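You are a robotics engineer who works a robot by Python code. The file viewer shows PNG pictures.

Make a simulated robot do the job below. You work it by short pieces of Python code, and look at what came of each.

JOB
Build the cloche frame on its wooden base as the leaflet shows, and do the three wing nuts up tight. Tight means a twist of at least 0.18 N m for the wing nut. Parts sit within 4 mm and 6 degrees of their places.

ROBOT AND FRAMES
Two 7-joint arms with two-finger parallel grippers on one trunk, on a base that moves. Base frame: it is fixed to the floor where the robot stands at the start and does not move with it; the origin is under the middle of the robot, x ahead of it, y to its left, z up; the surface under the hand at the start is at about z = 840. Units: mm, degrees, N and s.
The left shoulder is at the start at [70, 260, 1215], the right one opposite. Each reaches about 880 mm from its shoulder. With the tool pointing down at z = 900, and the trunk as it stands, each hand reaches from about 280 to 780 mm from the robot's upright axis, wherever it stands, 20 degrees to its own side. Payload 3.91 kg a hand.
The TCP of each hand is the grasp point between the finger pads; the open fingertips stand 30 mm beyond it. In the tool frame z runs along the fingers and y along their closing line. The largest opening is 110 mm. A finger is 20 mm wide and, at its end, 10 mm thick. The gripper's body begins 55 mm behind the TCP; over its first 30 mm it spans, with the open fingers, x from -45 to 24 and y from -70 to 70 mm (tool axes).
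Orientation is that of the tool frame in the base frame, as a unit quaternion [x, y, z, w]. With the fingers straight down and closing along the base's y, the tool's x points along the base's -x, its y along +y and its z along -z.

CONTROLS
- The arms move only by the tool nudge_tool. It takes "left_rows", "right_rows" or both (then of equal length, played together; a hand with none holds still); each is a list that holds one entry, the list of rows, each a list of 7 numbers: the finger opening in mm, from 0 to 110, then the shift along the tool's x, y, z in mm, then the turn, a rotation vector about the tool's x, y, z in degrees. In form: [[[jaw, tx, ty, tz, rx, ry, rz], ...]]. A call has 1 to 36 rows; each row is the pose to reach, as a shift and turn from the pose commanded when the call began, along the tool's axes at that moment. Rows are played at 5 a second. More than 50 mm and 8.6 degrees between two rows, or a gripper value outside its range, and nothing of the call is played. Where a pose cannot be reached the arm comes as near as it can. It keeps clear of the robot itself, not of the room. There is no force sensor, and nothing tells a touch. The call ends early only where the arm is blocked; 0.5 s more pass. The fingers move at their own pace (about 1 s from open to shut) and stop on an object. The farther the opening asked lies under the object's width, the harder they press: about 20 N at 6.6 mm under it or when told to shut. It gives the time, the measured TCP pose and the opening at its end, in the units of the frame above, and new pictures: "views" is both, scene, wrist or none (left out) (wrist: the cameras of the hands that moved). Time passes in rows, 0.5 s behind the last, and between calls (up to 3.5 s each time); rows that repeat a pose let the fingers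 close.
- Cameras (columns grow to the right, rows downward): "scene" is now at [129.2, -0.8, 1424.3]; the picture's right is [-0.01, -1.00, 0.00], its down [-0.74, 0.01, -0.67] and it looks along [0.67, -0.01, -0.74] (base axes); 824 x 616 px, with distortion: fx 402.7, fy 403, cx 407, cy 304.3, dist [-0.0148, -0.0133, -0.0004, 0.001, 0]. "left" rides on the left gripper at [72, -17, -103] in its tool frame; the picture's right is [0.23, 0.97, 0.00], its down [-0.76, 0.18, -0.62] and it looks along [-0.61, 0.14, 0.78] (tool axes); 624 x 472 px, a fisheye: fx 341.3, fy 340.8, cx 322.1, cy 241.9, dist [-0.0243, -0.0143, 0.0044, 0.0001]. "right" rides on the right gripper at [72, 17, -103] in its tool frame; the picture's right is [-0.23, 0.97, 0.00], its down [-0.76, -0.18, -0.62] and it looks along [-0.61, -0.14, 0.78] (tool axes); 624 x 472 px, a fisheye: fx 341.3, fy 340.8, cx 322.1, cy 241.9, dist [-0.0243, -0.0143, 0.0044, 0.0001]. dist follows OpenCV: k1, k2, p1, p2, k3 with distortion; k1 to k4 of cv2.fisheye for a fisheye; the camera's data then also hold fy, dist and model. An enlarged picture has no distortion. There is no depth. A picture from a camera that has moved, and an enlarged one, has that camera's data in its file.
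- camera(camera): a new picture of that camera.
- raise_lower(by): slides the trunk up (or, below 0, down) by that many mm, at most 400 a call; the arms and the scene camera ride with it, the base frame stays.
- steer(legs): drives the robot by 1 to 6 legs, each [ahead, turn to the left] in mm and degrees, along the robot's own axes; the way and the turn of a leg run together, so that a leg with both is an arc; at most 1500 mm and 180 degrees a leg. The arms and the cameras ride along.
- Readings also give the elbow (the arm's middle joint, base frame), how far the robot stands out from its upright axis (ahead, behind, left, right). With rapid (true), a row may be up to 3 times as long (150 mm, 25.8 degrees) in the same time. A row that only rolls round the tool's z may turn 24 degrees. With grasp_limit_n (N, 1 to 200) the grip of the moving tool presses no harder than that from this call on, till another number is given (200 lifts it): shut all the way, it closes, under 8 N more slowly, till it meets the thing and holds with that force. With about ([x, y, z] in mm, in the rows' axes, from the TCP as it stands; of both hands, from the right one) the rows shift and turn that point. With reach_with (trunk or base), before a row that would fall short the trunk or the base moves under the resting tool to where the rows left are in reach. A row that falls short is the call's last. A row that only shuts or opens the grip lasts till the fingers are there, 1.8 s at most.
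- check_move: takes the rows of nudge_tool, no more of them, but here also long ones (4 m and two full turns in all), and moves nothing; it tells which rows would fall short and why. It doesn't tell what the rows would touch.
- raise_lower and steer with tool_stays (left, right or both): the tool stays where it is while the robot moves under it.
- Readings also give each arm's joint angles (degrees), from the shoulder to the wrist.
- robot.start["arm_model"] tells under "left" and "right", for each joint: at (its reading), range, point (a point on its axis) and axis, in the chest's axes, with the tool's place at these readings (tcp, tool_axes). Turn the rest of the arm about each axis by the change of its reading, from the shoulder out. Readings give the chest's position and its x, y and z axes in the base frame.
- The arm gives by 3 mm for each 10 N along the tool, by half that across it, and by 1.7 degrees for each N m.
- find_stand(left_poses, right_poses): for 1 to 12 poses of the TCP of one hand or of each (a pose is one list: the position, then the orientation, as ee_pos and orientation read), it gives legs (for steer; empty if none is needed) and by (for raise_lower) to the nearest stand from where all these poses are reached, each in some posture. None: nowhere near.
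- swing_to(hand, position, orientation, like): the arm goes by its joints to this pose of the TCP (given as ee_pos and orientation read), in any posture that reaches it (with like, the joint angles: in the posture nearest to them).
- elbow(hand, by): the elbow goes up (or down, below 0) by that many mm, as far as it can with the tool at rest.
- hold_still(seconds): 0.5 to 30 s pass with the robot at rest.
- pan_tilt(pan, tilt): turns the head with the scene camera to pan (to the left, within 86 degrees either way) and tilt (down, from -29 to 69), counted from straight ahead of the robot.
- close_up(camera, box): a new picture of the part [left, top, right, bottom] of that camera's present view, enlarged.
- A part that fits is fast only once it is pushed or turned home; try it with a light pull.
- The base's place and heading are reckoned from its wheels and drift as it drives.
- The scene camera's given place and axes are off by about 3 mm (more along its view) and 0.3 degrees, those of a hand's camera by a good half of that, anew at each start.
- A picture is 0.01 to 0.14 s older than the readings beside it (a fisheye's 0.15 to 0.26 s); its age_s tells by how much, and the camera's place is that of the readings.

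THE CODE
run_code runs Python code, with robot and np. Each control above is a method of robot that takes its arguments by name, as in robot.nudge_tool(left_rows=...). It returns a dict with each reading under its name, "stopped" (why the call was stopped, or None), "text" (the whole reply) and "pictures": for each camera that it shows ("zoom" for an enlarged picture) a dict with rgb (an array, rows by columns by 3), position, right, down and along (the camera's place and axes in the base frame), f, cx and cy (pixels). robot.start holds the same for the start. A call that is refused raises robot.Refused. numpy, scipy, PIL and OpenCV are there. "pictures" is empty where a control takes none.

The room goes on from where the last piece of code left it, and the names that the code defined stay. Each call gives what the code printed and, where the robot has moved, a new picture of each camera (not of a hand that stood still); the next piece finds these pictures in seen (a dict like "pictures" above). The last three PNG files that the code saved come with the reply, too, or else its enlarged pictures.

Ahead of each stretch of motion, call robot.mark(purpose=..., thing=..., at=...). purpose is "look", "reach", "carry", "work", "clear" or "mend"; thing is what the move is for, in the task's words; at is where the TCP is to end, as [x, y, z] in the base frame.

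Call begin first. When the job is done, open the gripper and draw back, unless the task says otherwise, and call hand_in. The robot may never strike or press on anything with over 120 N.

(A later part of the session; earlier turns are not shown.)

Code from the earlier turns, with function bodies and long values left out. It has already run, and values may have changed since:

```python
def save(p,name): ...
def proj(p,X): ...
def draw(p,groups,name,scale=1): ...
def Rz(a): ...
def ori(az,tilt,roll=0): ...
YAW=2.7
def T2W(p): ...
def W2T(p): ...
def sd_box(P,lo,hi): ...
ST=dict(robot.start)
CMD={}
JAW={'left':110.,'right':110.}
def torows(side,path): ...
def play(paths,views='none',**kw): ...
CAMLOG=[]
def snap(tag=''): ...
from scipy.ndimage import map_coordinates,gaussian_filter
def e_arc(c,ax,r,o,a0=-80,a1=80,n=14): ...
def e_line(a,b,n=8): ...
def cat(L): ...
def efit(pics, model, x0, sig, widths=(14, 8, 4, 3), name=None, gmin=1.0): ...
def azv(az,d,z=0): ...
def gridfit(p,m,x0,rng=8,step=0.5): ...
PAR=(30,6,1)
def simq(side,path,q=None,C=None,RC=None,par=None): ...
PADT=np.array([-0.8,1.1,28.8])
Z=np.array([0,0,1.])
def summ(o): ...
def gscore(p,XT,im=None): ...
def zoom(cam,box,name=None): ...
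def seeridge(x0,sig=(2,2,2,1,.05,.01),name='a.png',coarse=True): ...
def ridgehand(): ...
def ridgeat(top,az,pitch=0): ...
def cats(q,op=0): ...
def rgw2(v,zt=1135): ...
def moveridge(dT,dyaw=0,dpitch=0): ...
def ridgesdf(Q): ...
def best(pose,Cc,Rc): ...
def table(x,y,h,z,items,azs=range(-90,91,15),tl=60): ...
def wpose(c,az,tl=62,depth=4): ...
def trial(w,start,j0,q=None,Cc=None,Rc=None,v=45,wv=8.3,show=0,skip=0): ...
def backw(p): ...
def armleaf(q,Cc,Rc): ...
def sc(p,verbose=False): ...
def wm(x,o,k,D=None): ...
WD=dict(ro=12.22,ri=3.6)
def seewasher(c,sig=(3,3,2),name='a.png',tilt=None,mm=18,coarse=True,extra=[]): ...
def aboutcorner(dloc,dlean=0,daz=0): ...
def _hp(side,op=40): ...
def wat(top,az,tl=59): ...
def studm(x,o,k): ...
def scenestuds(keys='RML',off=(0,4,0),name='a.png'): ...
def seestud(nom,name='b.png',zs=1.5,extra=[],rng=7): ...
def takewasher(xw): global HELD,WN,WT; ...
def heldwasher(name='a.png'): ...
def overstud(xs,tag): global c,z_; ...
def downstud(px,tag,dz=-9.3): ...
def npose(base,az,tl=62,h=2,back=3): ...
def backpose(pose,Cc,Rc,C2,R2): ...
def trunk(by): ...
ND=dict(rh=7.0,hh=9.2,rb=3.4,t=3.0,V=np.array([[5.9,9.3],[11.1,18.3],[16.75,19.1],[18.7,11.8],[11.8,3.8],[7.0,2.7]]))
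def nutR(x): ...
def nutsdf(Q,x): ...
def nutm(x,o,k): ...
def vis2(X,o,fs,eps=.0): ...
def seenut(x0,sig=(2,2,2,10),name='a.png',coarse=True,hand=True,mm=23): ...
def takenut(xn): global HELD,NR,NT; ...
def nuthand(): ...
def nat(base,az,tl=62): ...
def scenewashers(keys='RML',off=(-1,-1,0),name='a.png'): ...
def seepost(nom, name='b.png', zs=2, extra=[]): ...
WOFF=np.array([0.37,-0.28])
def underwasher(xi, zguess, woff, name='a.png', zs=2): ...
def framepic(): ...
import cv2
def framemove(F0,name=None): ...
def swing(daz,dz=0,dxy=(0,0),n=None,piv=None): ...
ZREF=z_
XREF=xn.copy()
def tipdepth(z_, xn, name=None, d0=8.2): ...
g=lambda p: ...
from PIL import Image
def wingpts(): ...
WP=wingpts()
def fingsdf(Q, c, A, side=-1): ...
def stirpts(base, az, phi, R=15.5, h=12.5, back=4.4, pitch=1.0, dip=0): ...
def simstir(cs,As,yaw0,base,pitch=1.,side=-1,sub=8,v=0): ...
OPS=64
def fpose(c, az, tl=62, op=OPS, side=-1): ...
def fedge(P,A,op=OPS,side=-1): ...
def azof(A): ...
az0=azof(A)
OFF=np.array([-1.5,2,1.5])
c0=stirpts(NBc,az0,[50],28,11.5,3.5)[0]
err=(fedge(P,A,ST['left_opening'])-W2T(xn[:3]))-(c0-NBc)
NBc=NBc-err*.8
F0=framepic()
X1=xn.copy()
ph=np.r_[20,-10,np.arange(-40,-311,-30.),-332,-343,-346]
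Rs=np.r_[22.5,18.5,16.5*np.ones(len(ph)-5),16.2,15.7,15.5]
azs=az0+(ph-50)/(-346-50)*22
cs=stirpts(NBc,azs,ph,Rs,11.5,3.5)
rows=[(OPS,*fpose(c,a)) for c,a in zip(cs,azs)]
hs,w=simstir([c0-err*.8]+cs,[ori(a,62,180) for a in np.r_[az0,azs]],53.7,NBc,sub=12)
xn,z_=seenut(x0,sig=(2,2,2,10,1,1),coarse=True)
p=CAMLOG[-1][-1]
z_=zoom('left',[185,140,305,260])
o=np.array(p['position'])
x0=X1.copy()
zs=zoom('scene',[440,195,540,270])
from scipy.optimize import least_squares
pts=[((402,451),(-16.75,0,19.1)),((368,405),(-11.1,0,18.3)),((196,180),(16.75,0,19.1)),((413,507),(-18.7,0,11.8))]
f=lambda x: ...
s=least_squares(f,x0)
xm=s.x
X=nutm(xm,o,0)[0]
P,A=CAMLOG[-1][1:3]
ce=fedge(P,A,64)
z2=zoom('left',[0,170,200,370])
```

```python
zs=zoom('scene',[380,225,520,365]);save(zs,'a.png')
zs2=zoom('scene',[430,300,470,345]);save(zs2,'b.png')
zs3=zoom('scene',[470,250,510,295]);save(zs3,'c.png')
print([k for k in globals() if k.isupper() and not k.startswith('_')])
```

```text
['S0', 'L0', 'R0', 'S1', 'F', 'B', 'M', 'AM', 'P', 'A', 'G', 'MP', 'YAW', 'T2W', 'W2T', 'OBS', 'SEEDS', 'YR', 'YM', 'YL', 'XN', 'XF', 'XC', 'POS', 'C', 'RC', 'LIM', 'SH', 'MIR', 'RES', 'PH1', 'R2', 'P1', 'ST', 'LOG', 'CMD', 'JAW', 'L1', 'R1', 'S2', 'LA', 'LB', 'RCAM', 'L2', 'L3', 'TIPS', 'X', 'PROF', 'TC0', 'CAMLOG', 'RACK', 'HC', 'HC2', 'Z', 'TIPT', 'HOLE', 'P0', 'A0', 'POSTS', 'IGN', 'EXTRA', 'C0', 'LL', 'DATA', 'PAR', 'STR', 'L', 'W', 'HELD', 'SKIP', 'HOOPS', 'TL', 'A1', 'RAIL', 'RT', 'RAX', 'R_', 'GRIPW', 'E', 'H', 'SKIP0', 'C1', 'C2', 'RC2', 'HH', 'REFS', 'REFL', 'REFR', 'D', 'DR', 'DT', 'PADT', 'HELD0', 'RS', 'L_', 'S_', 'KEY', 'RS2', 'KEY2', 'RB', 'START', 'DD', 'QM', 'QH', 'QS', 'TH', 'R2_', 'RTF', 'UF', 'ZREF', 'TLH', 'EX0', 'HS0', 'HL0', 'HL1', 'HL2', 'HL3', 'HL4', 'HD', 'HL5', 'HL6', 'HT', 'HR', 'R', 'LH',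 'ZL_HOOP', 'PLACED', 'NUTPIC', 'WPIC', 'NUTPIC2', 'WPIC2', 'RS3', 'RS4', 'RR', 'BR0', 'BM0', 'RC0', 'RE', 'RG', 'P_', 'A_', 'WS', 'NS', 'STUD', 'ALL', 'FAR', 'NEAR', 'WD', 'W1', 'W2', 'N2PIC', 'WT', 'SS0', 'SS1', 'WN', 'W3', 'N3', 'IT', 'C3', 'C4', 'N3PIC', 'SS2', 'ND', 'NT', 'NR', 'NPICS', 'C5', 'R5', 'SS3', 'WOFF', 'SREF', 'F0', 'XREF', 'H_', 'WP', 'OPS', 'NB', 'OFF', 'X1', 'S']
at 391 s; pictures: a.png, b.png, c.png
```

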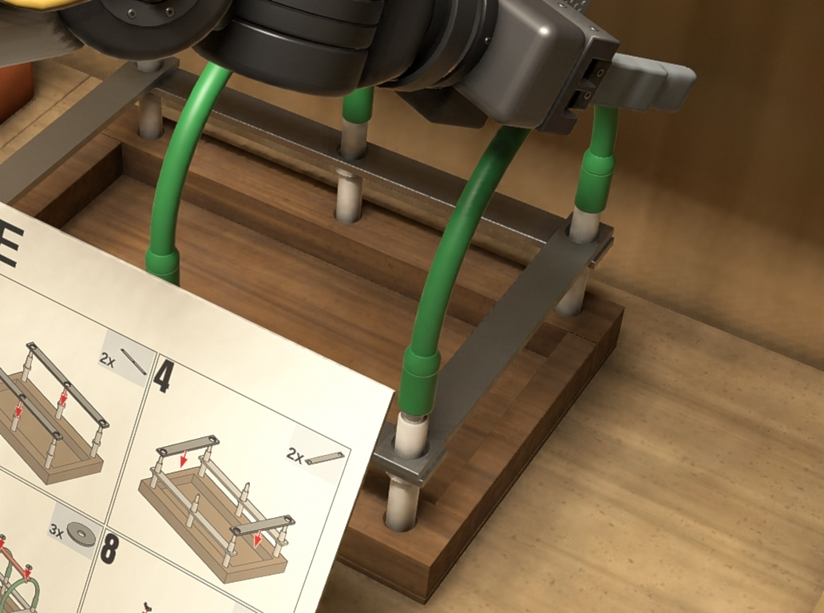

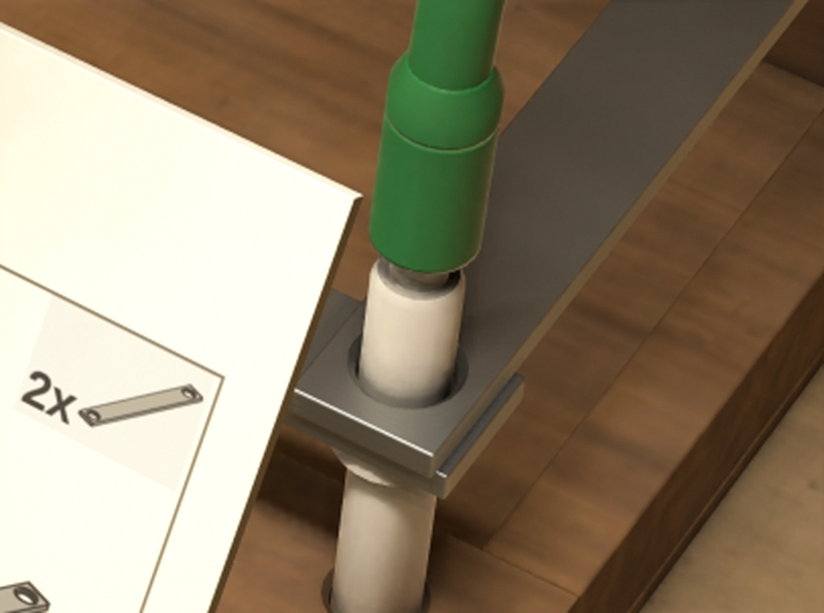

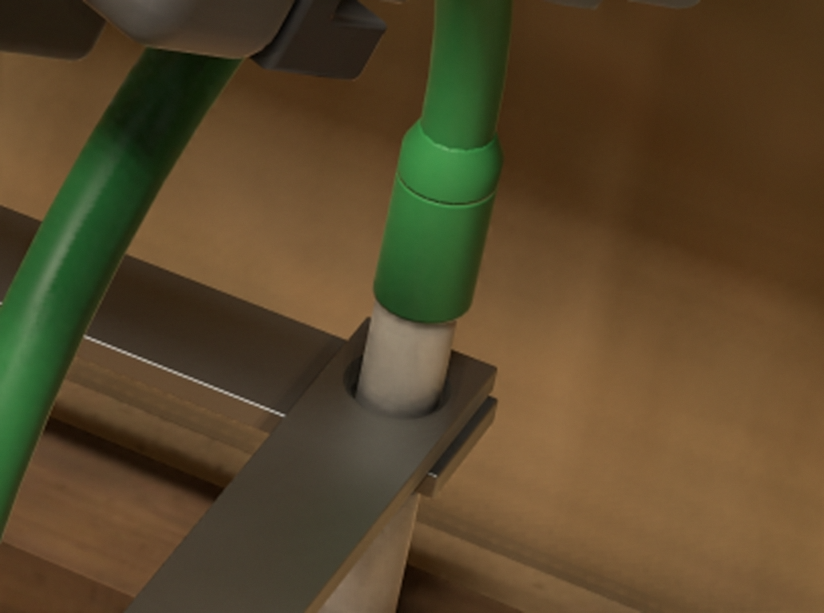

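```python
P,A=CMD['left']
rows=[(OPS,P+T2W([-d,0,0]),A) for d in(2.5,5.5,8.5,10.5,11)]
robot.mark(purpose='mend',thing='right hoop',at=list(map(float,rows[-1][1])))
r=play({'left':rows})
p=snap('mend');z_=zoom('left',[185,120,305,240]);save(z_,'b.png')
framemove(F0)
zs2=zoom('scene',[430,300,470,345]);save(zs2,'a.png')
zs=zoom('scene',[380,225,520,365]);save(zs,'c.png')
```

```text
t 392.9 left tipT [ 873.16  137.08 1134.23] err [-2.81  2.23  1.97] [-0.16, -0.2, -0.1] open 64.3 q [46.8, 64.7, -54.9, 90.6, -19.4, -17.8, -100.2] sw -3 clr (5.3, 'fing', 'hoopR') cz 1408.5 stopped None
cam-cmd [-0.82  0.45  3.15] [-0.19 -0.21 -0.12] cam-meas [ 1.99 -1.78  1.18] [-0.02 -0.01 -0.01]
shift in scene picture, mm (right,down): L washer [nan nan] near right post [-0.04 -0.23] base corner [ 0.07 -0.16] fixed ref [-0.23 -0.05]
at 393 s; pictures: scene, left, b.png, a.png, c.png
```

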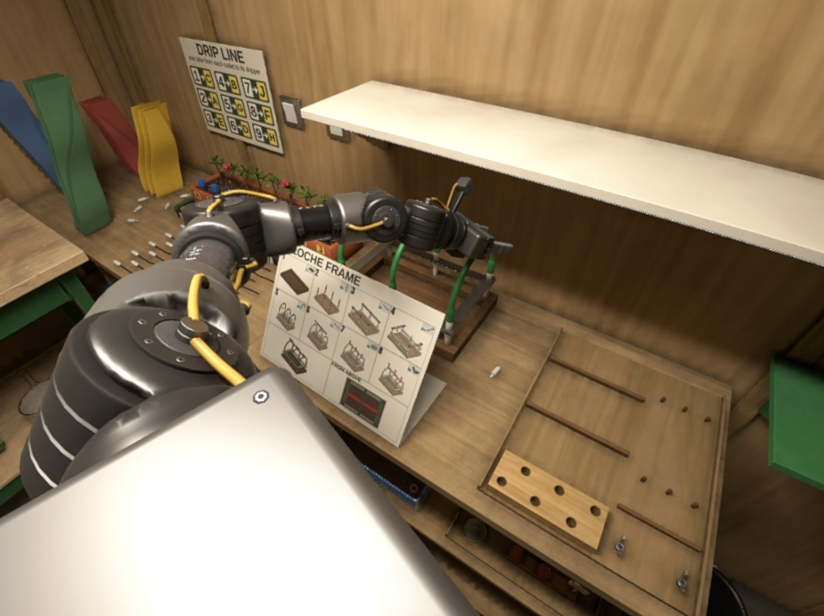

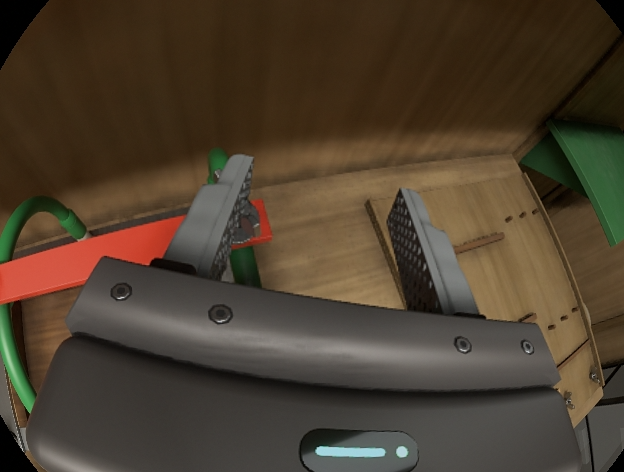

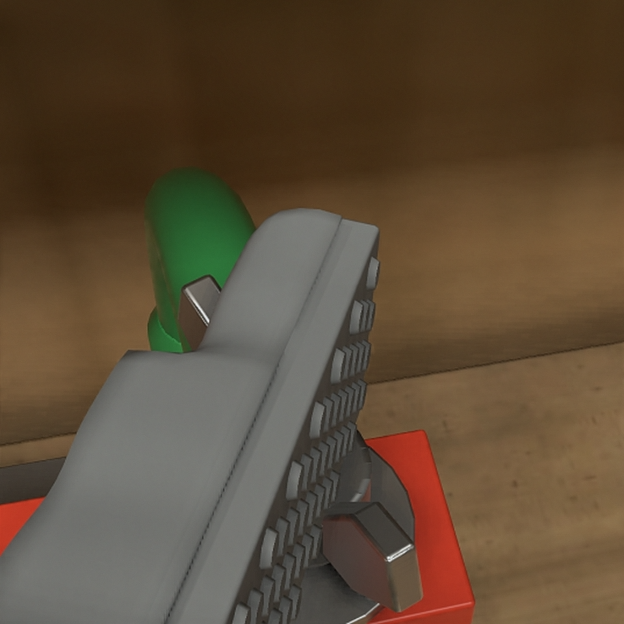

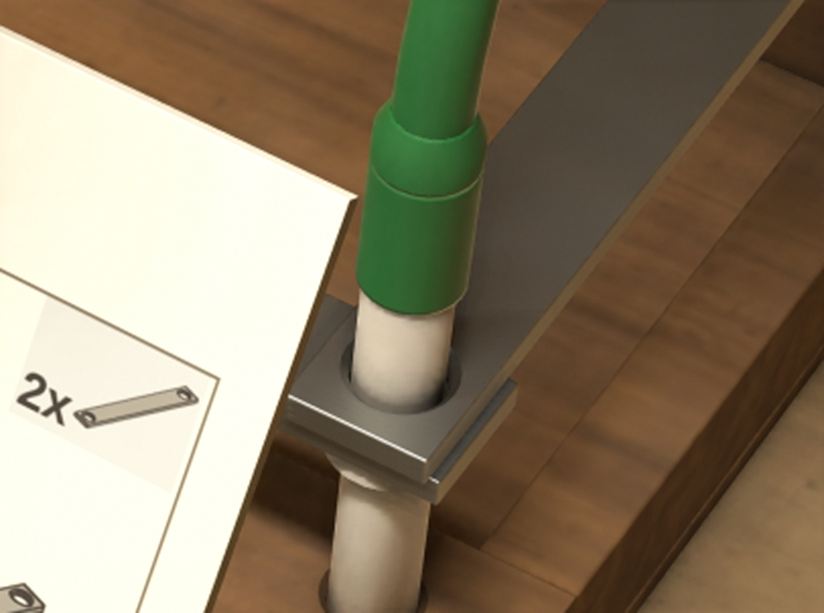

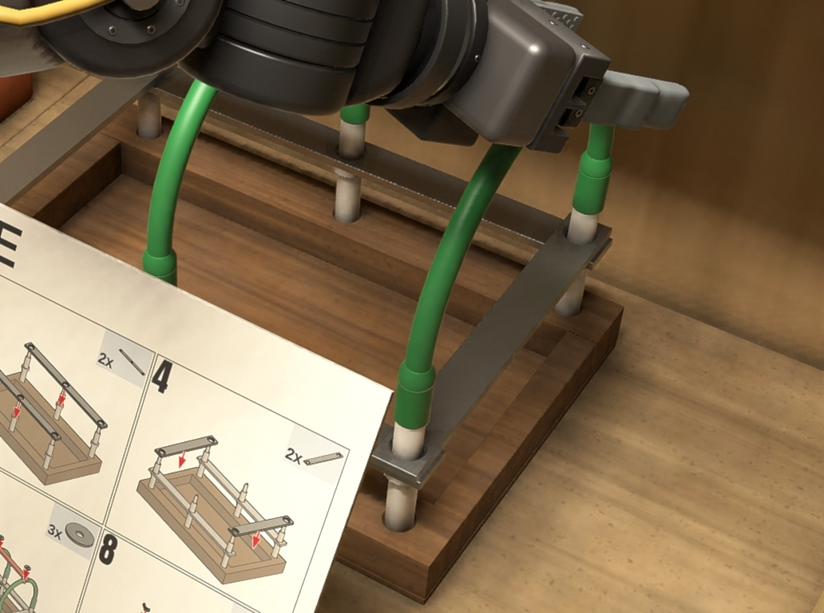

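```python
p=CAMLOG[-1][-1];o=np.array(p['position'])
pts=[((400,551),(-16.75,0,19.1)),((365,505),(-11.1,0,18.3)),((196,281),(16.75,0,19.1)),((409,606),(-18.7,0,11.8))]
f=lambda x:np.r_[np.concatenate([proj(z_,x[:3]+nutR(x)@np.array(l))-u for u,l in pts]),(x[2]-1114.5)*3,x[4:]*2]
s=least_squares(f,xm);xm2=s.x;print(W2T(xm2[:3]),xm2[3]-YAW,xm2[4:],s.fun.round(1))
P,A=CAMLOG[-1][1:3];ce=fedge(P,A,64);rel=ce-W2T(xm2[:3]);print('finger edge rel nut',rel@Rz(-25))
Pc,Ac=CMD['left'];NBc=fedge(Pc,Ac)-rel;print('nut in commanded terms',NBc)
yw=xm2[3]-YAW
def gpose(base,az,h=2,back=4,tl=62):return npose(base,az,tl,h,back)
e0=fedge(Pc,Ac);Pe,Ae=gpose(NBc,yw,4,4);e1=fedge(Pe,Ae)
way=[(e0+Rz(-25)@[-3,1,1.5],-25),(e0+Rz(-25)@[-9,6,2],-21),(NBc+azv(135,15,13),-13),(NBc+azv(125,23,11),-5),(NBc+azv(116,29,8),3),(NBc+azv(110,34,5.5),11),(e1+[0,0,.4],yw-2.5),(e1,yw-.4),(e1,yw)]
rows=[(OPS,*fpose(c,a)) for c,a in way]
for (c,a),(j,P_,A_) in zip(way,rows):
    Q=NBc+WP@Rz(yw).T;print((c-NBc).round(1),a,'left %.1f'%fingsdf(Q,c,ori(a,62,180)).min(),'right %.1f'%fingsdf(Q,fedge(P_,A_,OPS,1),ori(a,62,180),1).min())
for par in(PAR,'th'):
    o_=simq('left',rows,None,None,None,par);print(summ(o_),o_[-1][0].round())
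print(robot.check_move(left_rows=[torows('left',rows)])['text'])
```

```text
[ 879.24  173.5  1114.56] 19.217837419410145 [0.26 1.12] [ 0.   0.8 -0.9  3.2  0.2 -0.9  0.7 -3.2  0.2  0.5  2.2]
finger edge rel nut [ 6.43 -0.45 11.8 ]
nut in commanded terms [ 879.93  173.2  1111.37]
[ 3.3 -1.  13.3] -25 left 1.3 right 54.3
[ 0.   6.1 13.8] -21 left 4.0 right 50.1
[-10.6  10.6  13. ] -13 left 5.9 right 49.8
[-13.2  18.8  11. ] -5 left 9.4 right 42.3
[-12.7  26.1   8. ] 3 left 14.7 right 35.3
[-11.6  31.9   5.5] 11 left 21.7 right 28.5
[-8.4 36.3  4.4] 16.717837419410145 left 25.1 right 24.9
[-8.4 36.3  4. ] 18.817837419410147 left 25.0 right 25.0
[-8.4 36.3  4. ] 19.217837419410145 left 25.0 right 25.0
1fing/hoopR e0 j6:45 dq11 sw-13 [ 48.  52. -54.  91. -17. -69. -85.]
1fing/hoopR e0 j6:46 dq11 sw-10 [ 51.  53. -57.  91. -20. -69. -80.]
every row is in reach
at 393 s; pictures: scene
```

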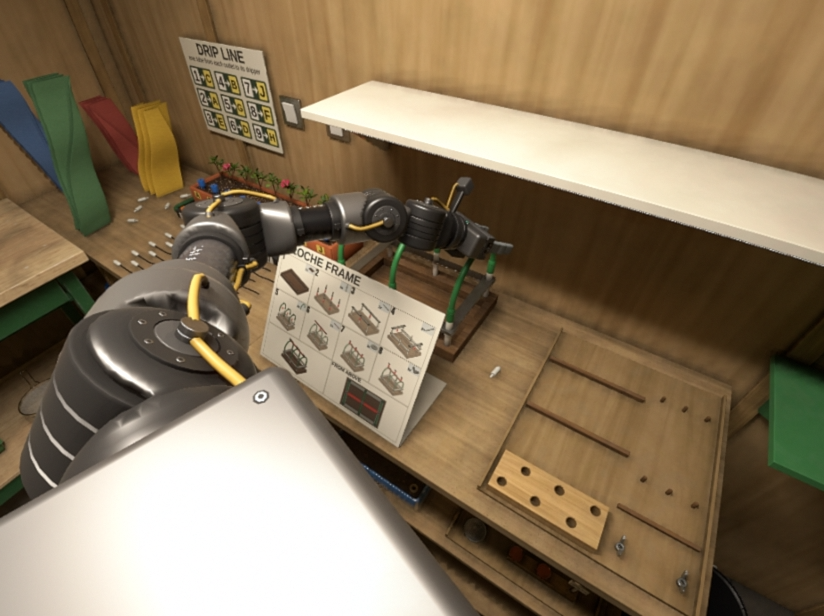

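```python
robot.mark(purpose='reach',thing='first wing nut',at=list(map(float,rows[-1][1])))
r=play({'left':rows})
p=snap('hub grip 1');save(p,'c.png')
x0=np.r_[T2W(NBc+OFF),yw+YAW,0,0]
xn,z_=seenut(x0,sig=(2,2,2,10,1,1),coarse=True)
print(tipdepth(z_,xn,'b.png',8.8))
framemove(F0)
```

```text
t 394.8 left tipT [ 887.27  178.49 1125.86] err [-1.86  1.02  1.57] [-0.2, 0.05, -0.11] open 64.3 q [48.8, 52.8, -54.0, 91.5, -19.2, -69.0, -82.2] sw -13 clr (9.2, 'fing', 'ridge') cz 1406.4 stopped None
cam-cmd [-0.81  1.67  1.3 ] [-0.26  0.03 -0.06] cam-meas [ 1.06  0.65 -0.27] [-0.05 -0.02  0.05]
  fit n 92 med 0.79 inl 0.51 sd [0.16 0.05 0.27 0.06 0.16 0.14]
  fit n 90 med 0.56 inl 0.68 sd [0.17 0.06 0.29 0.06 0.17 0.15]
nut base [ 880.57  177.19 1111.92] wings 21.2 (rel. hand 2.2) [ 0.29 -0.52] rel. to pad corner [-1.83  1.83 -4.71]
  fit n 36 med 0.19 inl 1.00 sd [0.04 0.02 0.01 0.01]
[ 8.18  0.   -0.03  1.99]
shift in scene picture, mm (right,down): L washer [ 12.26 -16.47] near right post [-0.11 -0.95] base corner [ 0.34 -0.91] fixed ref [-0.04 -0.79]
at 395 s; pictures: scene, left, c.png, a.png, b.png
```

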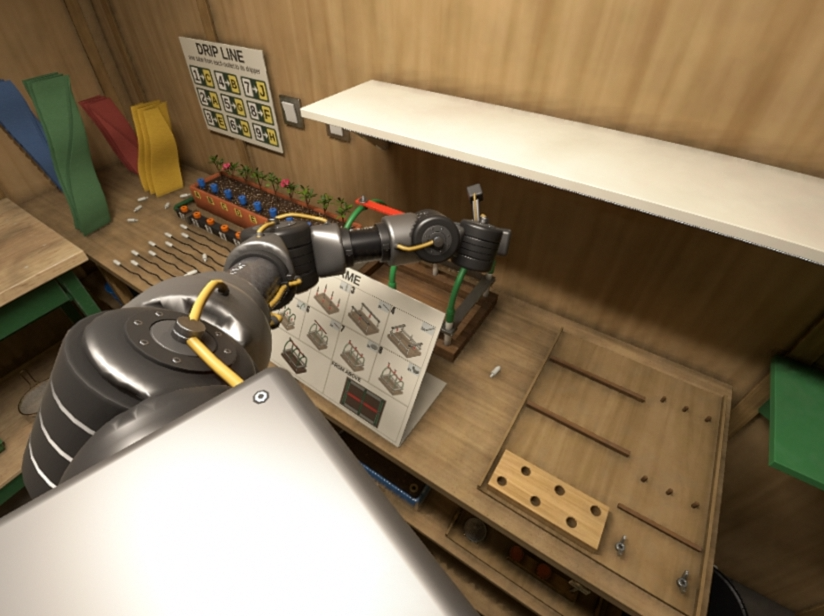

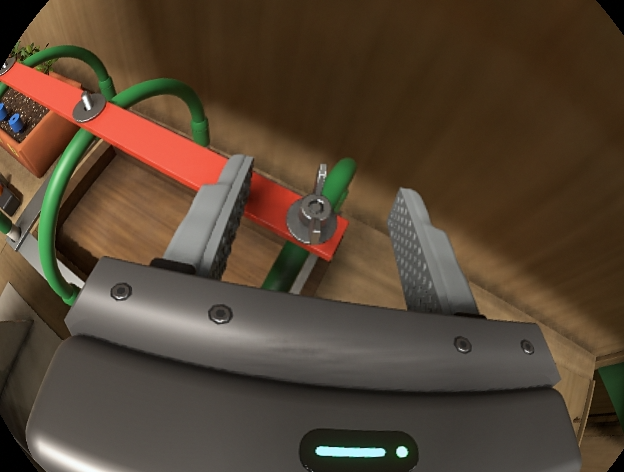

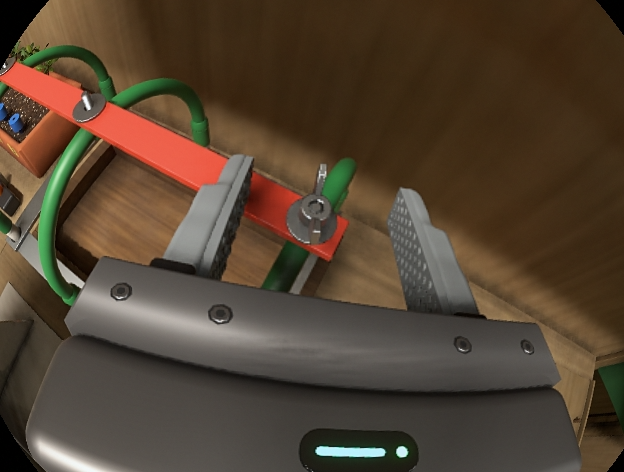

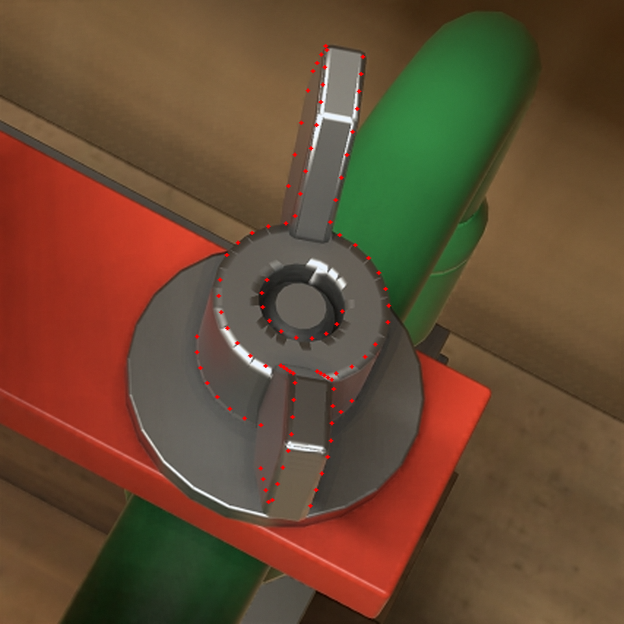

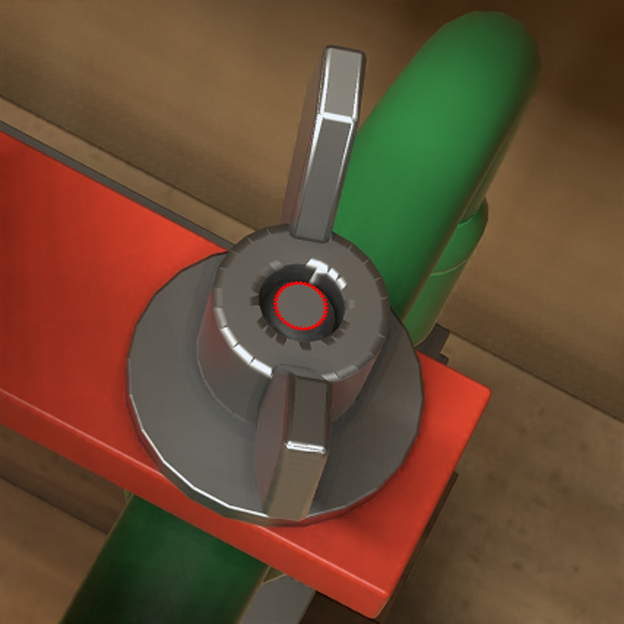

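```python
def boredepth(z_,xn,name=None,d0=-.8,pr=True):
    # stud tip against the bore's upper edge, both fitted as circles
    o=np.array(z_['position']);c=xn[:3]+nutR(xn)[:,2]*9.2;v=c-o;v[2]=0;v/=np.linalg.norm(v);l=np.cross(Z,v)
    m=lambda x,o,k:cat([e_arc(c+v*x[0]+l*x[1],Z,x[2],o,-180,170,36),e_arc(c+v*x[0]+l*(x[1]+x[4])+Z*x[3],Z,x[5],o,-180,170,36)])
    x=efit([z_],m,np.array([0,0,3.15,d0,0,1.95]),[1,1,.2,2,.3,.1],widths=(5,4,3),name=name)
    print('bore r %.2f tip above hub top %.2f sideways %.2f tip r %.2f'%tuple(x[2:]));return x
ZP=[(ZREF,XREF),(z_,xn)]
for (zz,xx),nm in zip(ZP,('a.png','b.png')):boredepth(zz,xx,nm)
c=[cv2.resize(ZREF['rgb'][240:430,220:410],None,fx=4,fy=4,interpolation=cv2.INTER_CUBIC),cv2.resize(z_['rgb'][210:400,207:397],None,fx=4,fy=4,interpolation=cv2.INTER_CUBIC)]
Image.fromarray(np.hstack(c)).save('c.png')
st=underwasher(xn,1108.5,np.zeros(2),name='b.png')
```

```text
fit n 71 med 0.19 inl 0.92 sd [0.02 0.02 0.01 0.04 0.02 0.01]
bore r 3.29 tip above hub top -0.70 sideways 0.02 tip r 1.96
  fit n 72 med 0.21 inl 0.97 sd [0.02 0.02 0.01 0.04 0.02 0.01]
bore r 3.35 tip above hub top -0.45 sideways -0.01 tip r 1.99
  fit n 57 med 0.45 inl 0.77 sd [0.07 0.02 0.14]
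  fit n 57 med 0.37 inl 0.93 sd [0.06 0.02 0.13]
stud tip [ 878.59  176.41 1123.2 ] stud - nut base [-1.97 -0.78 11.28]
at 395 s; pictures: a.png, c.png, b.png
```

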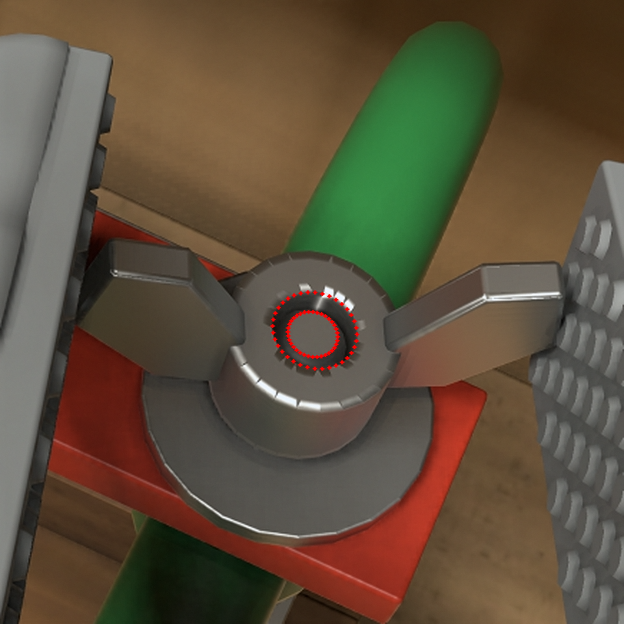

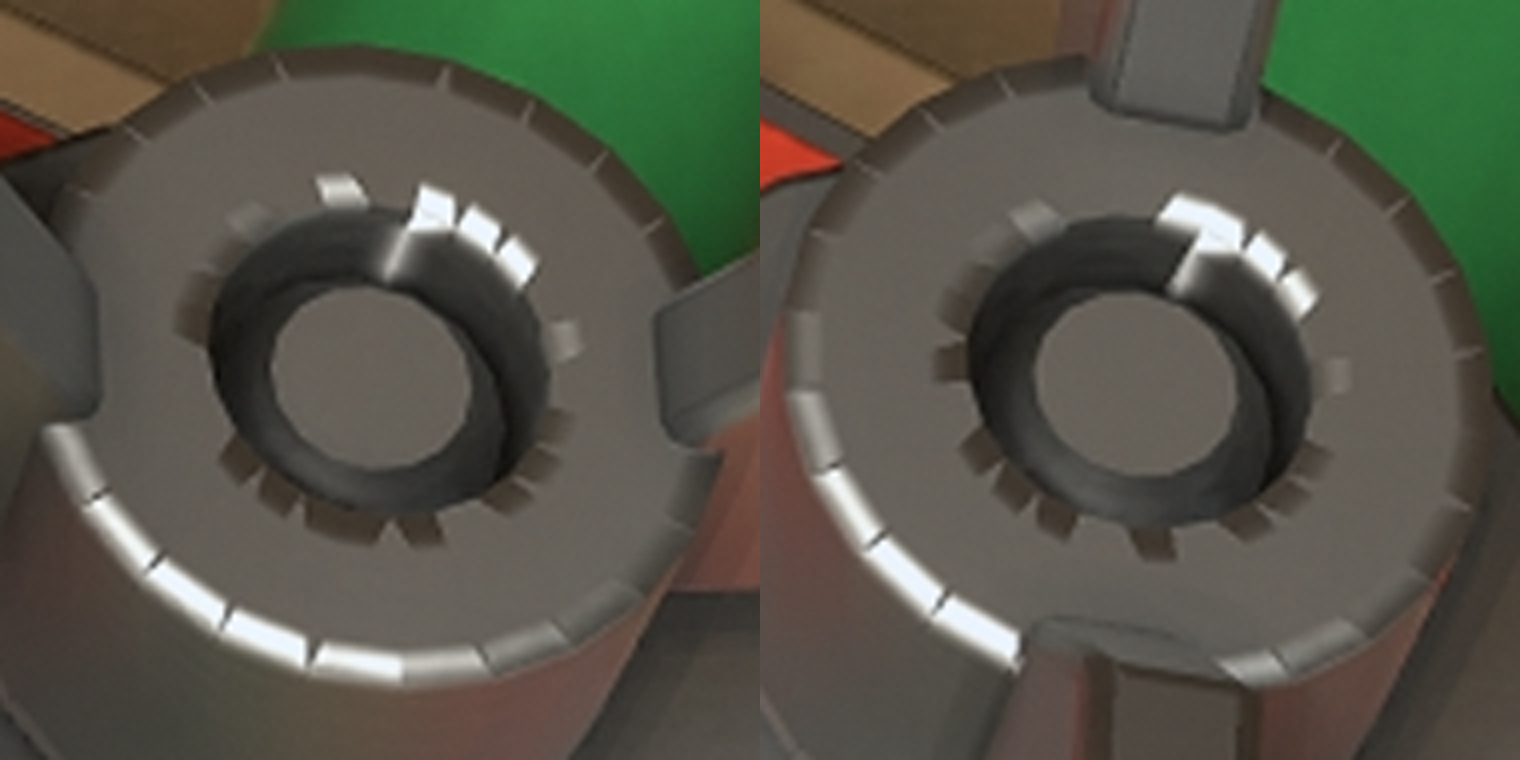

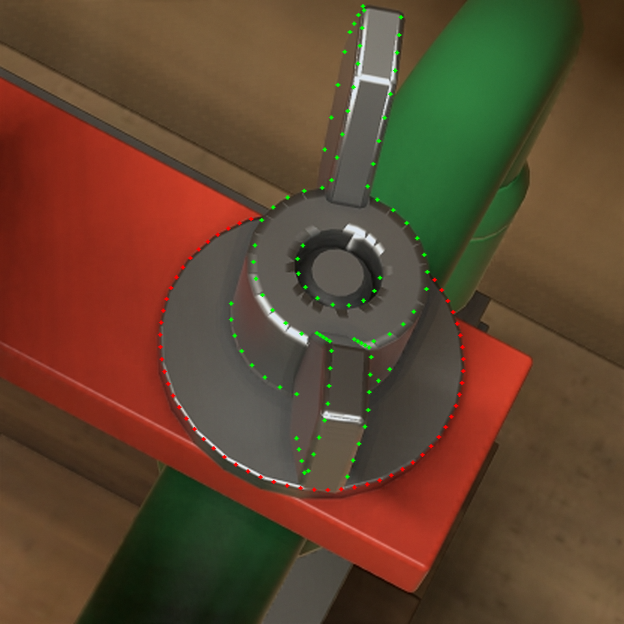

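```python
ND0=dict(ND);
def fullm(x,o,shape=None):
    # x: nut base xyz, yaw, tilt(2), tip above base, washer offset(2)
    R=nutR(x[:6]);c=np.array(x[:3]);f=lambda v:c+R@np.array(v,float);n=R[:,2];S_=shape if shape is not None else SHP
    V=S_[:10].reshape(5,2);t,hh,rs,rt,rb=S_[10:15];L=[]
    L+=[e_arc(f([0,0,hh-.5]),n,rs,o,100,260,16),e_arc(f([0,0,hh-.25]),n,rt,o,-80,80,12),e_arc(f([0,0,.3]),n,rs,o,-75,75,12),e_arc(f([0,0,hh-.3]),n,rb,o,-180,165,24),
        e_arc(f([0,0,x[6]]),n,1.97,o,-180,165,24),e_arc(f([0,0,x[6]-12])+[x[7],x[8],0],n,WD['ro'],o,-180,175,60)]
    for s in(-1,1):
        for b in(-1,1):
            for i,m_ in((0,5),(1,4),(2,4),(3,4)):
                a0,a1=V[i]+.15*(V[i+1]-V[i]),V[i]+.85*(V[i+1]-V[i]);L.append(e_line(f([s*a0[0],b*t,a0[1]]),f([s*a1[0],b*t,a1[1]]),m_))
        for i in(1,2):L.append(e_line(f([s*V[i][0],-.7,V[i][1]]),f([s*V[i][0],.7,V[i][1]]),3))
    return cat(L)
SHP=np.r_[ND['V'][:5].ravel(),1.4,9.2,6.95,6.65,3.3]
def fullmask(x,o,hand):
    X=fullm(x,o)[0];tip=x[:3]+nutR(x[:6])[:,2]*x[6]
    stud=lambda Q:np.maximum(np.hypot(*(Q-tip)[:,:2].T)-np.clip(1.7+(tip[2]-Q[:,2]),1.7,2.7),Q[:,2]-tip[2]+.2)
    return vis2(X,o,[stud,lambda Q:nutsdf(Q,x[:6])+.15,hand,hand])
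iR=[i for i,c in enumerate(CAMLOG) if c[0]=='pre swing2'][-1]
def handof(i,op):
    P,A=CAMLOG[i][1:3]
    def f(X):
        L=(X-P)@A;L[:,0]+=0.8;L[:,1]=np.abs(L[:,1]-1.1)
        return np.minimum(np.minimum(sd_box(L,[-10.5,op/2-1,-55],[10.5,op/2+10,29.5]),sd_box(L,[-11,op/2,-55],[11,op/2+17,5])),sd_box(L,[-20,-1,-105],[24,62,-54]))
    return f
pics=[ZREF,z_];xs=[np.r_[XREF,8.3,0,0],np.r_[xn[:3]+T2W([-1,-.3,2.2]),xn[3:],8.55,0,0]];hands=[handof(iR,36.2),handof(-1,64.3)]
x=np.r_[xs[0],xs[1],SHP];sg=np.r_[[2,2,3,5,.7,.7,1,.6,.6]*2,[.8]*10,.2,.02,.15,.15,.15]
for wd in((9,6),(5,4),(3,3)):
    SHP=x[18:].copy();ms=[fullmask(x[9*k:9*k+9],np.array(pics[k]['position']),hands[k]) for k in(0,1)]
    x=efit(pics,lambda x,o,k:tuple(v[ms[k]] for v in fullm(x[9*k:9*k+9],o,x[18:])),x,sg,widths=wd,name='v%d.png')
SHP=x[18:].copy();print(SHP)
for k in(0,1):print(W2T(x[9*k:9*k+3]),x[9*k+3:9*k+9])
```

```text
fit n 370 med 0.45 inl 0.71 sd [0.1  0.02 0.16 0.12 0.11 0.17 0.04 0.04 0.03 0.1  0.03 0.16 0.06 0.09 0.16 0.05 0.04 0.03 0.41 0.69 0.03 0.07 0.03 0.07 0.09 0.2  0.37 0.71 0.01 0.02 0.01 0.03 0.01]
  fit n 371 med 0.39 inl 0.80 sd [0.1  0.02 0.16 0.11 0.11 0.17 0.05 0.04 0.03 0.11 0.03 0.17 0.06 0.09 0.16 0.05 0.05 0.03 0.41 0.69 0.03 0.07 0.03 0.07 0.06 0.13 0.36 0.72 0.01 0.02 0.02 0.03 0.01]
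  fit n 366 med 0.27 inl 0.85 sd [0.1  0.02 0.16 0.11 0.11 0.17 0.05 0.04 0.03 0.11 0.03 0.17 0.06 0.09 0.15 0.05 0.04 0.03 0.41 0.69 0.03 0.07 0.03 0.07 0.06 0.13 0.36 0.72 0.01 0.02 0.02 0.02 0.01]
[ 5.66  9.29 10.98 18.15 16.32 18.74 18.32 13.48 13.12  3.07  1.33  9.19  6.97  6.87  3.3 ]
[ 876.23  175.83 1114.18] [117.    -0.16  -0.34   8.16   0.39  -0.34]
[ 879.21  176.98 1113.91] [23.79  0.12 -0.12  8.44 -0.22 -0.47]
at 395 s; pictures: v0.png, v1.png
```

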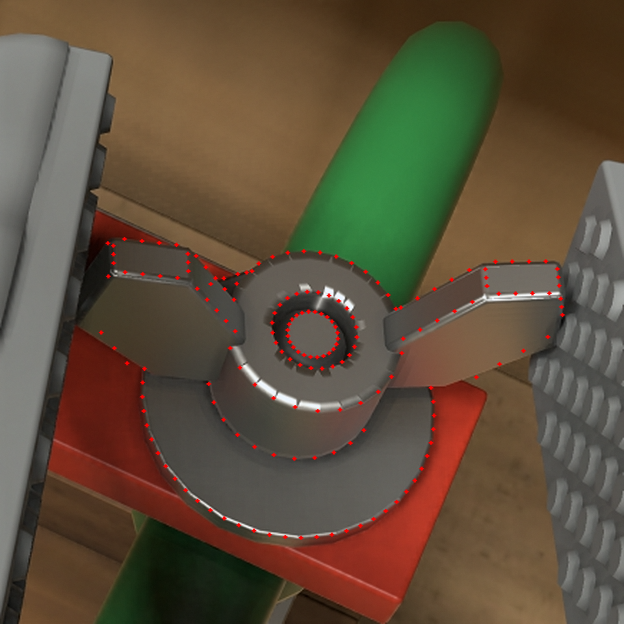

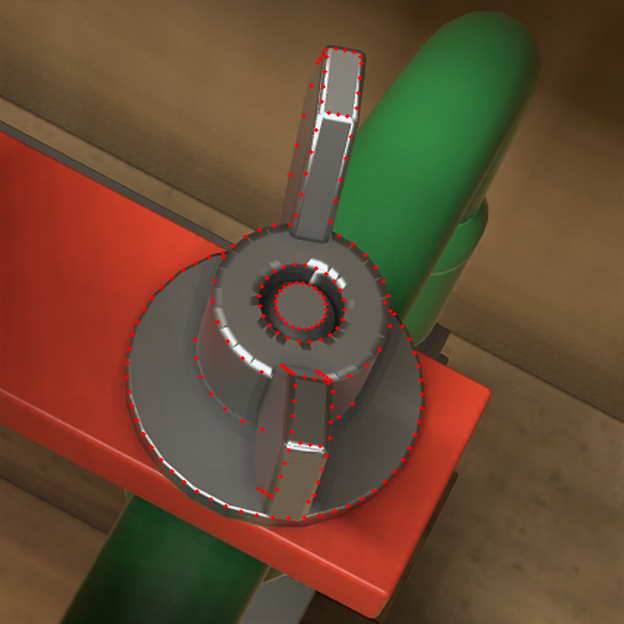

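```python
import io,contextlib
def quiet(f,*a,**k):
    with contextlib.redirect_stdout(io.StringIO()) as b:r=f(*a,**k)
    return r,b.getvalue()
def corner(P,A):return W2T(P+A@(PADT-[10,0,0]))
def track(x0,name='a.png',yr=12):
    p=CAMLOG[-1][-1];x=np.array(x0,float);u=proj(p,x[:3]+[0,0,8]);h=23*p['f']/np.linalg.norm(x[:3]+[0,0,8]-p['position']);z_=zoom('left',[u[0]-h,u[1]-h,u[0]+h,u[1]+h]);o=np.array(p['position']);hand=handof(-1,ST['left_opening'])
    im=gaussian_filter(np.sqrt(z_['rgb'].astype(float))*16,(1.5,1.5,0));ms=fullmask(x,o,hand);m=lambda x,o,k:tuple(v[ms] for v in fullm(x,o))
    cs=[gridfit(z_,m,x+np.eye(9)[3]*a,4,.25) for a in np.arange(-yr,yr+.1,3)];x=max(cs,key=lambda c:gscore(z_,m(c,o,0),im));x[4:6]=0
    for wd in((9,6),(5,4),(3,3)):
        ms=fullmask(x,o,hand);x,t=quiet(efit,[z_],m,x,[2,2,3,6,.7,.7,.6,.5,.5],widths=wd,name=name)
    P,A=CAMLOG[-1][1:3];az=azof(A);rel=W2T(x[:3])-corner(P,A);inl=float(t.split('inl ')[1].split()[0])
    print('nut',W2T(x[:3]),'wings %.1f rel %.1f'%(x[3]-YAW,(x[3]-YAW-az+45)%180-45),'tilt',x[4:6].round(1),'tip %.2f'%x[6],'washer',x[7:].round(2),'rel. corner',rel@Rz(az),'inl',inl)
    return x,rel,inl,z_
def ease(a0,a1,mx=8.4):
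    d=abs(a1-a0);n=int(np.ceil((d-4-5-1.5)/mx));st=np.r_[4,np.ones(n)*(d-10.5)/n,5,1.5];return a0+np.sign(a1-a0)*np.cumsum(st)
def cycle(NBc,az0,az1,az2,h=2,back=4,op=50,pitch=1.05,first=True):
    # grip at az0, turn clockwise to az1, open, swing back to az2
    rows=[(0,*gpose(NBc,az0,h,back))]*2
    for a in ease(az0,az1):rows.append((0,*gpose(NBc+[0,0,(a-az0)/360*pitch],a,h,back)))
    N2=NBc+[0,0,(az1-az0)/360*pitch];rows.append((op,*gpose(N2,az1,h,back)))
    if az2 is not None:
        for a in ease(az1,az2):rows.append((op,*gpose(N2,a,h,back)))
    return rows,N2
xt,rel,inl,z_=track(x[9:18])
NBc=corner(*CMD['left'])+rel;print(NBc)
rows,N2=cycle(NBc,azof(CMD['left'][1])+.5,-48,43)
for par in(PAR,'th'):
    o_=simq('left',rows,None,None,None,par);print(len(rows),summ(o_),o_[-1][0].round(),cats(o_[-1][0],50),'|',cats(o_[11][0],50))
print(robot.check_move(left_rows=[torows('left',rows)])['text'])
```

```text
nut [ 879.1   176.95 1114.06] wings 21.1 rel 2.1 tilt [ 0.2 -0. ] tip 8.45 washer [-0.21 -0.48] rel. corner [-3.29  2.08 -2.57] inl 0.87
[ 879.92  175.4  1112.8 ]
26 7fing/ridge e0 j6:23 dq11 sw-20 [ 53.  41. -54.  80. -16. -91. -77.] arm 51/lamp fing 7/ridge body 63/hoopR cam 14/lamp | arm 49/shelf fing 10/ridge body 35/ridge cam 14/lamp
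26 7fing/ridge e0 j6:24 dq11 sw-19 [ 54.  41. -53.  79. -28. -91. -68.] arm 55/lamp fing 7/ridge body 63/hoopR cam 14/lamp | arm 48/shelf fing 10/ridge body 35/ridge cam 14/lamp
every row is in reach
at 395 s; pictures: scene, a.png
```

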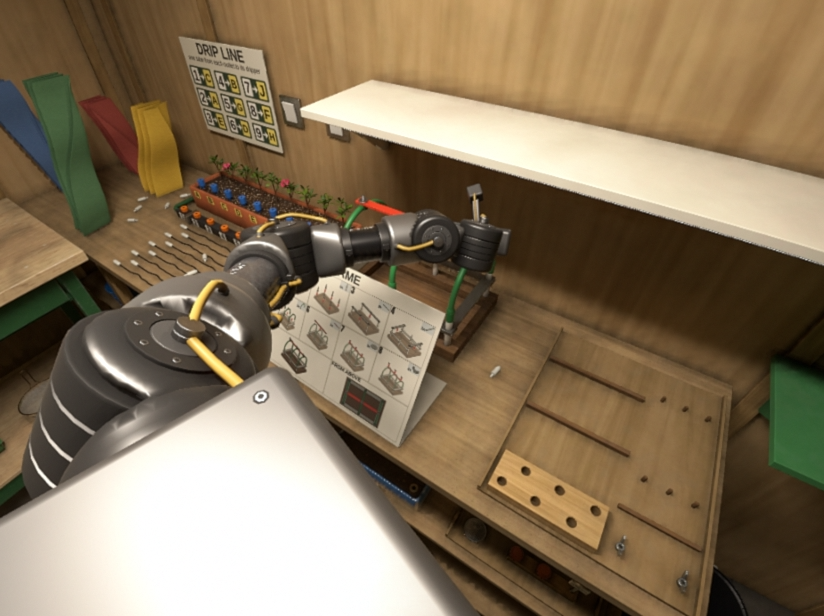

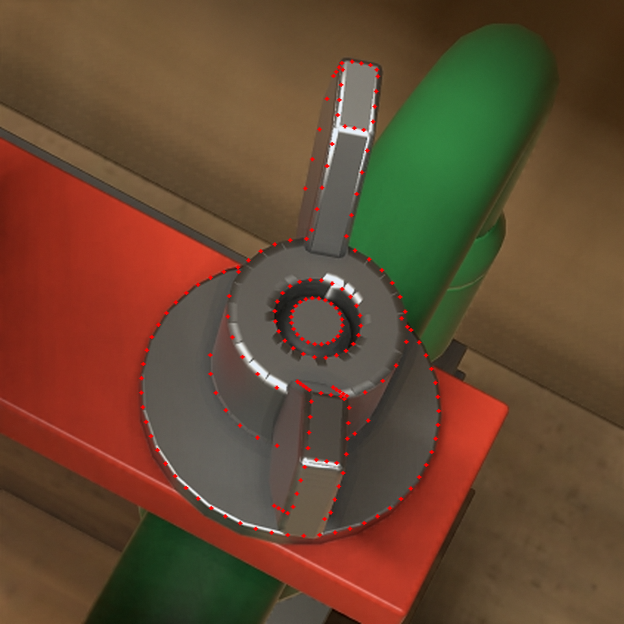

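```python
def cycle(NBc,az0,az1,az2,h=2,back=4,op=50,pitch=1.05,drift=(0,0,-1)):
    # grip at az0, turn clockwise to az1, open, swing back to az2
    rows=[(0,*gpose(NBc,az0,h,back))]*2;dr=np.array(drift,float)
    for a in ease(az0,az1):rows.append((0,*gpose(NBc+[0,0,(a-az0)/360*pitch]+dr*(a-az0)/(az1-az0),a,h,back)))
    N2=NBc+[dr[0],dr[1],(az1-az0)/360*pitch];rows.append((op,*rows[-1][1:]))
    if az2 is not None:
        for a in ease(az1,az2):rows.append((op,*gpose(N2+[0,0,dr[2]*(az2-a)/(az2-az1)],a,h,back)))
    return rows,N2
a0=azof(CMD['left'][1])+.5
rows,N2=cycle(NBc,a0,-48,43,drift=(-1,0,-1))
robot.mark(purpose='work',thing='first wing nut',at=list(map(float,rows[-1][1])))
r=play({'left':rows},grasp_limit_n=15)
p=snap('stroke');save(p,'c.png')
x0=xt.copy();x0[3]+=-48-a0;x0[:3]+=T2W([-1,0,-.2]);x0[6]+=.2;xp=xt
xt,rel,inl,z_=track(x0)
framemove(F0)
```

```text
t 400.8 left tipT [ 883.75  184.3  1125.09] err [-1.91  1.22  1.44] [0.03, -0.19, -0.13] open 49.8 q [52.6, 41.7, -53.7, 80.9, -16.1, -91.2, -77.7] sw -20 clr (9.9, 'fing', 'ridge') cz 1406.4 stopped None
cam-cmd [-1.52  1.14  1.66] [-0.06 -0.18 -0.09] cam-meas [ 0.39 -0.08  0.22] [-0.09  0.01  0.04]
nut [ 877.77  174.46 1113.82] wings -31.2 rel 105.9 tilt [ 0.  -0.5] tip 8.58 washer [-0.08  0.05] rel. corner [-5.17 -1.69 -2.48] inl 0.84
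shift in scene picture, mm (right,down): L washer [  9.1  -13.09] near right post [-0.05 -0.98] base corner [ 1.31 -0.66] fixed ref [-0.01 -0.8 ]
at 401 s; pictures: scene, left, c.png, a.png
```

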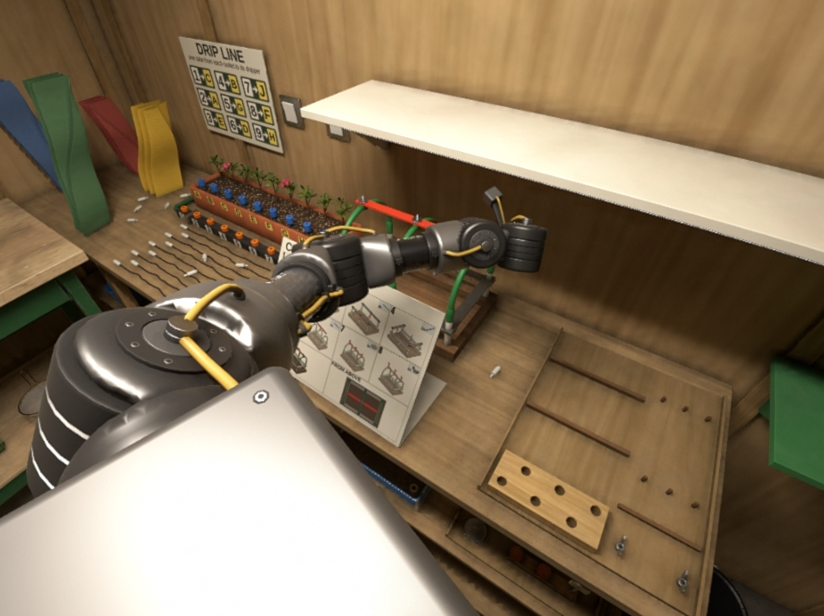

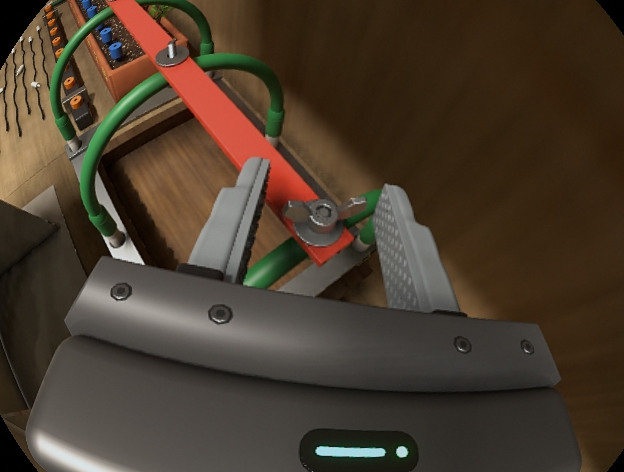

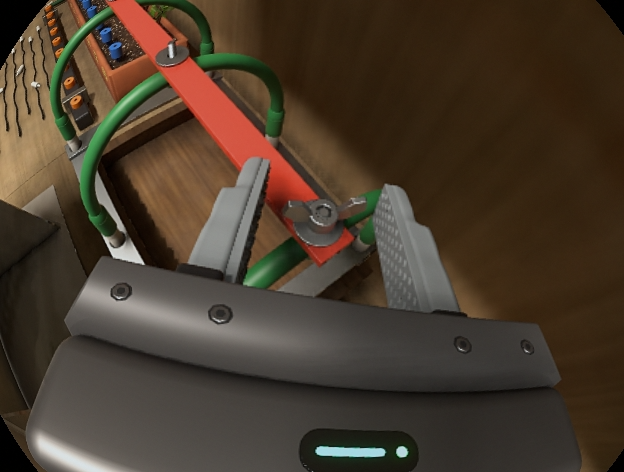

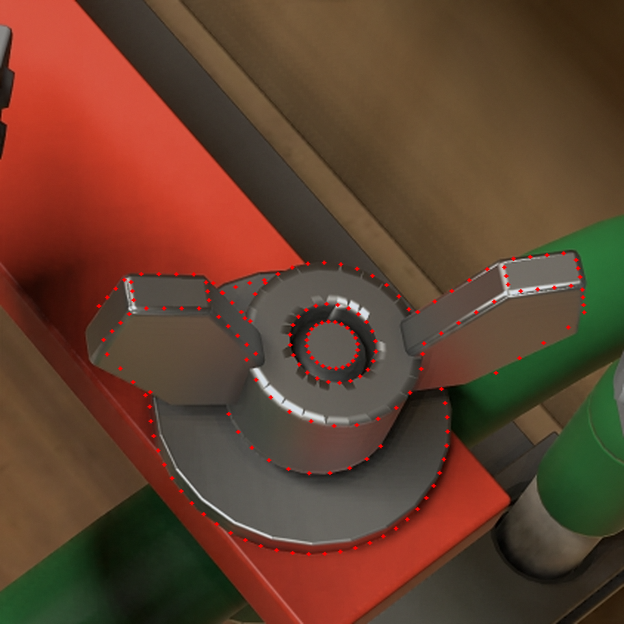

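```python
def cycle(NBc,az0,az1,az2,h=2,back=4,op=50,pitch=1.05,drift=(0,0,-1)):
    # grip at az0, turn clockwise to az1, open, swing back to az2
    g=gpose(NBc,az0,h,back);rows=[(JAW['left'],*g),(0,*g)];dr=np.array(drift,float)
    for a in ease(az0,az1):rows.append((0,*gpose(NBc+[0,0,(a-az0)/360*pitch]+dr*(a-az0)/(az1-az0),a,h,back)))
    N2=NBc+[dr[0],dr[1],(az1-az0)/360*pitch];rows.append((op,*rows[-1][1:]))
    if az2 is not None:
        for a in ease(az1,az2):rows.append((op,*gpose(N2+[0,0,dr[2]*(az2-a)/(az2-az1)],a,h,back)))
    return rows,N2
HIST=[(xp[3],xp[6]),(xt[3],xt[6])]
def stroke(az1,az2,thing,h=2,back=4,lim=15,drift=(0,0,-1),a0=None):
    global xt,rel,inl,z_
    NBc=corner(*CMD['left'])+rel;a0=azof(CMD['left'][1]) if a0 is None else a0
    rows,N2=cycle(NBc,a0,az1,az2,h,back,drift=drift)
    for par in(PAR,'th'):
        o_=simq('left',rows,None,None,None,par);m=min((x[2] for x in o_),key=lambda x:x[0])
        if m[0]<1.5 or max(x[1] for x in o_)>1:print(summ(o_));raise RuntimeError('not clear')
    t=robot.check_move(left_rows=[torows('left',rows)])['text']
    if 'every row' not in t:raise RuntimeError(t)
    robot.mark(purpose='work',thing=thing,at=list(map(float,rows[-1][1])))
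    r=play({'left':rows},grasp_limit_n=lim)
    if r['stopped']:raise RuntimeError('stopped')
    p=quiet(snap,'stroke')[0];save(p,'c.png')
    x0=xt.copy();x0[3]+=az1-a0;d=(a0-az1)/360*1.05;x0[:3]=T2W(corner(*CAMLOG[-1][1:3])+azv(azof(CAMLOG[-1][2]),-back,-h));x0[6]+=d;y0=xt[3]
    xt,rel,inl,z_=track(x0,yr=21);HIST.append((xt[3],xt[6]));print('turned %.1f of %.1f'%(y0-xt[3],a0-az1))
    return y0-xt[3],a0-az1
stroke(-48,43,'first wing nut')
framemove(F0)
```

```text
t 408.0 left tipT [ 884.61  183.15 1123.47] err [-1.25  2.1   0.68] [-0.12, 0.02, -0.03] open 49.9 q [52.7, 41.2, -53.6, 80.4, -16.2, -91.3, -77.8] sw -20 clr (8.6, 'fing', 'ridge') cz 1406.4 stopped None
nut [ 878.93  174.67 1114.76] wings -111.3 rel 25.6 tilt [ 0.2 -0.3] tip 8.64 washer [0.38 0.29] rel. corner [-3.68 -0.29 -2.13] inl 0.8
turned 80.1 of 91.0
shift in scene picture, mm (right,down): L washer [  9.55 -14.7 ] near right post [-0.16 -0.93] base corner [ 1.03 -0.6 ] fixed ref [-0.1  -0.82]
at 408 s; pictures: scene, c.png, a.png
```

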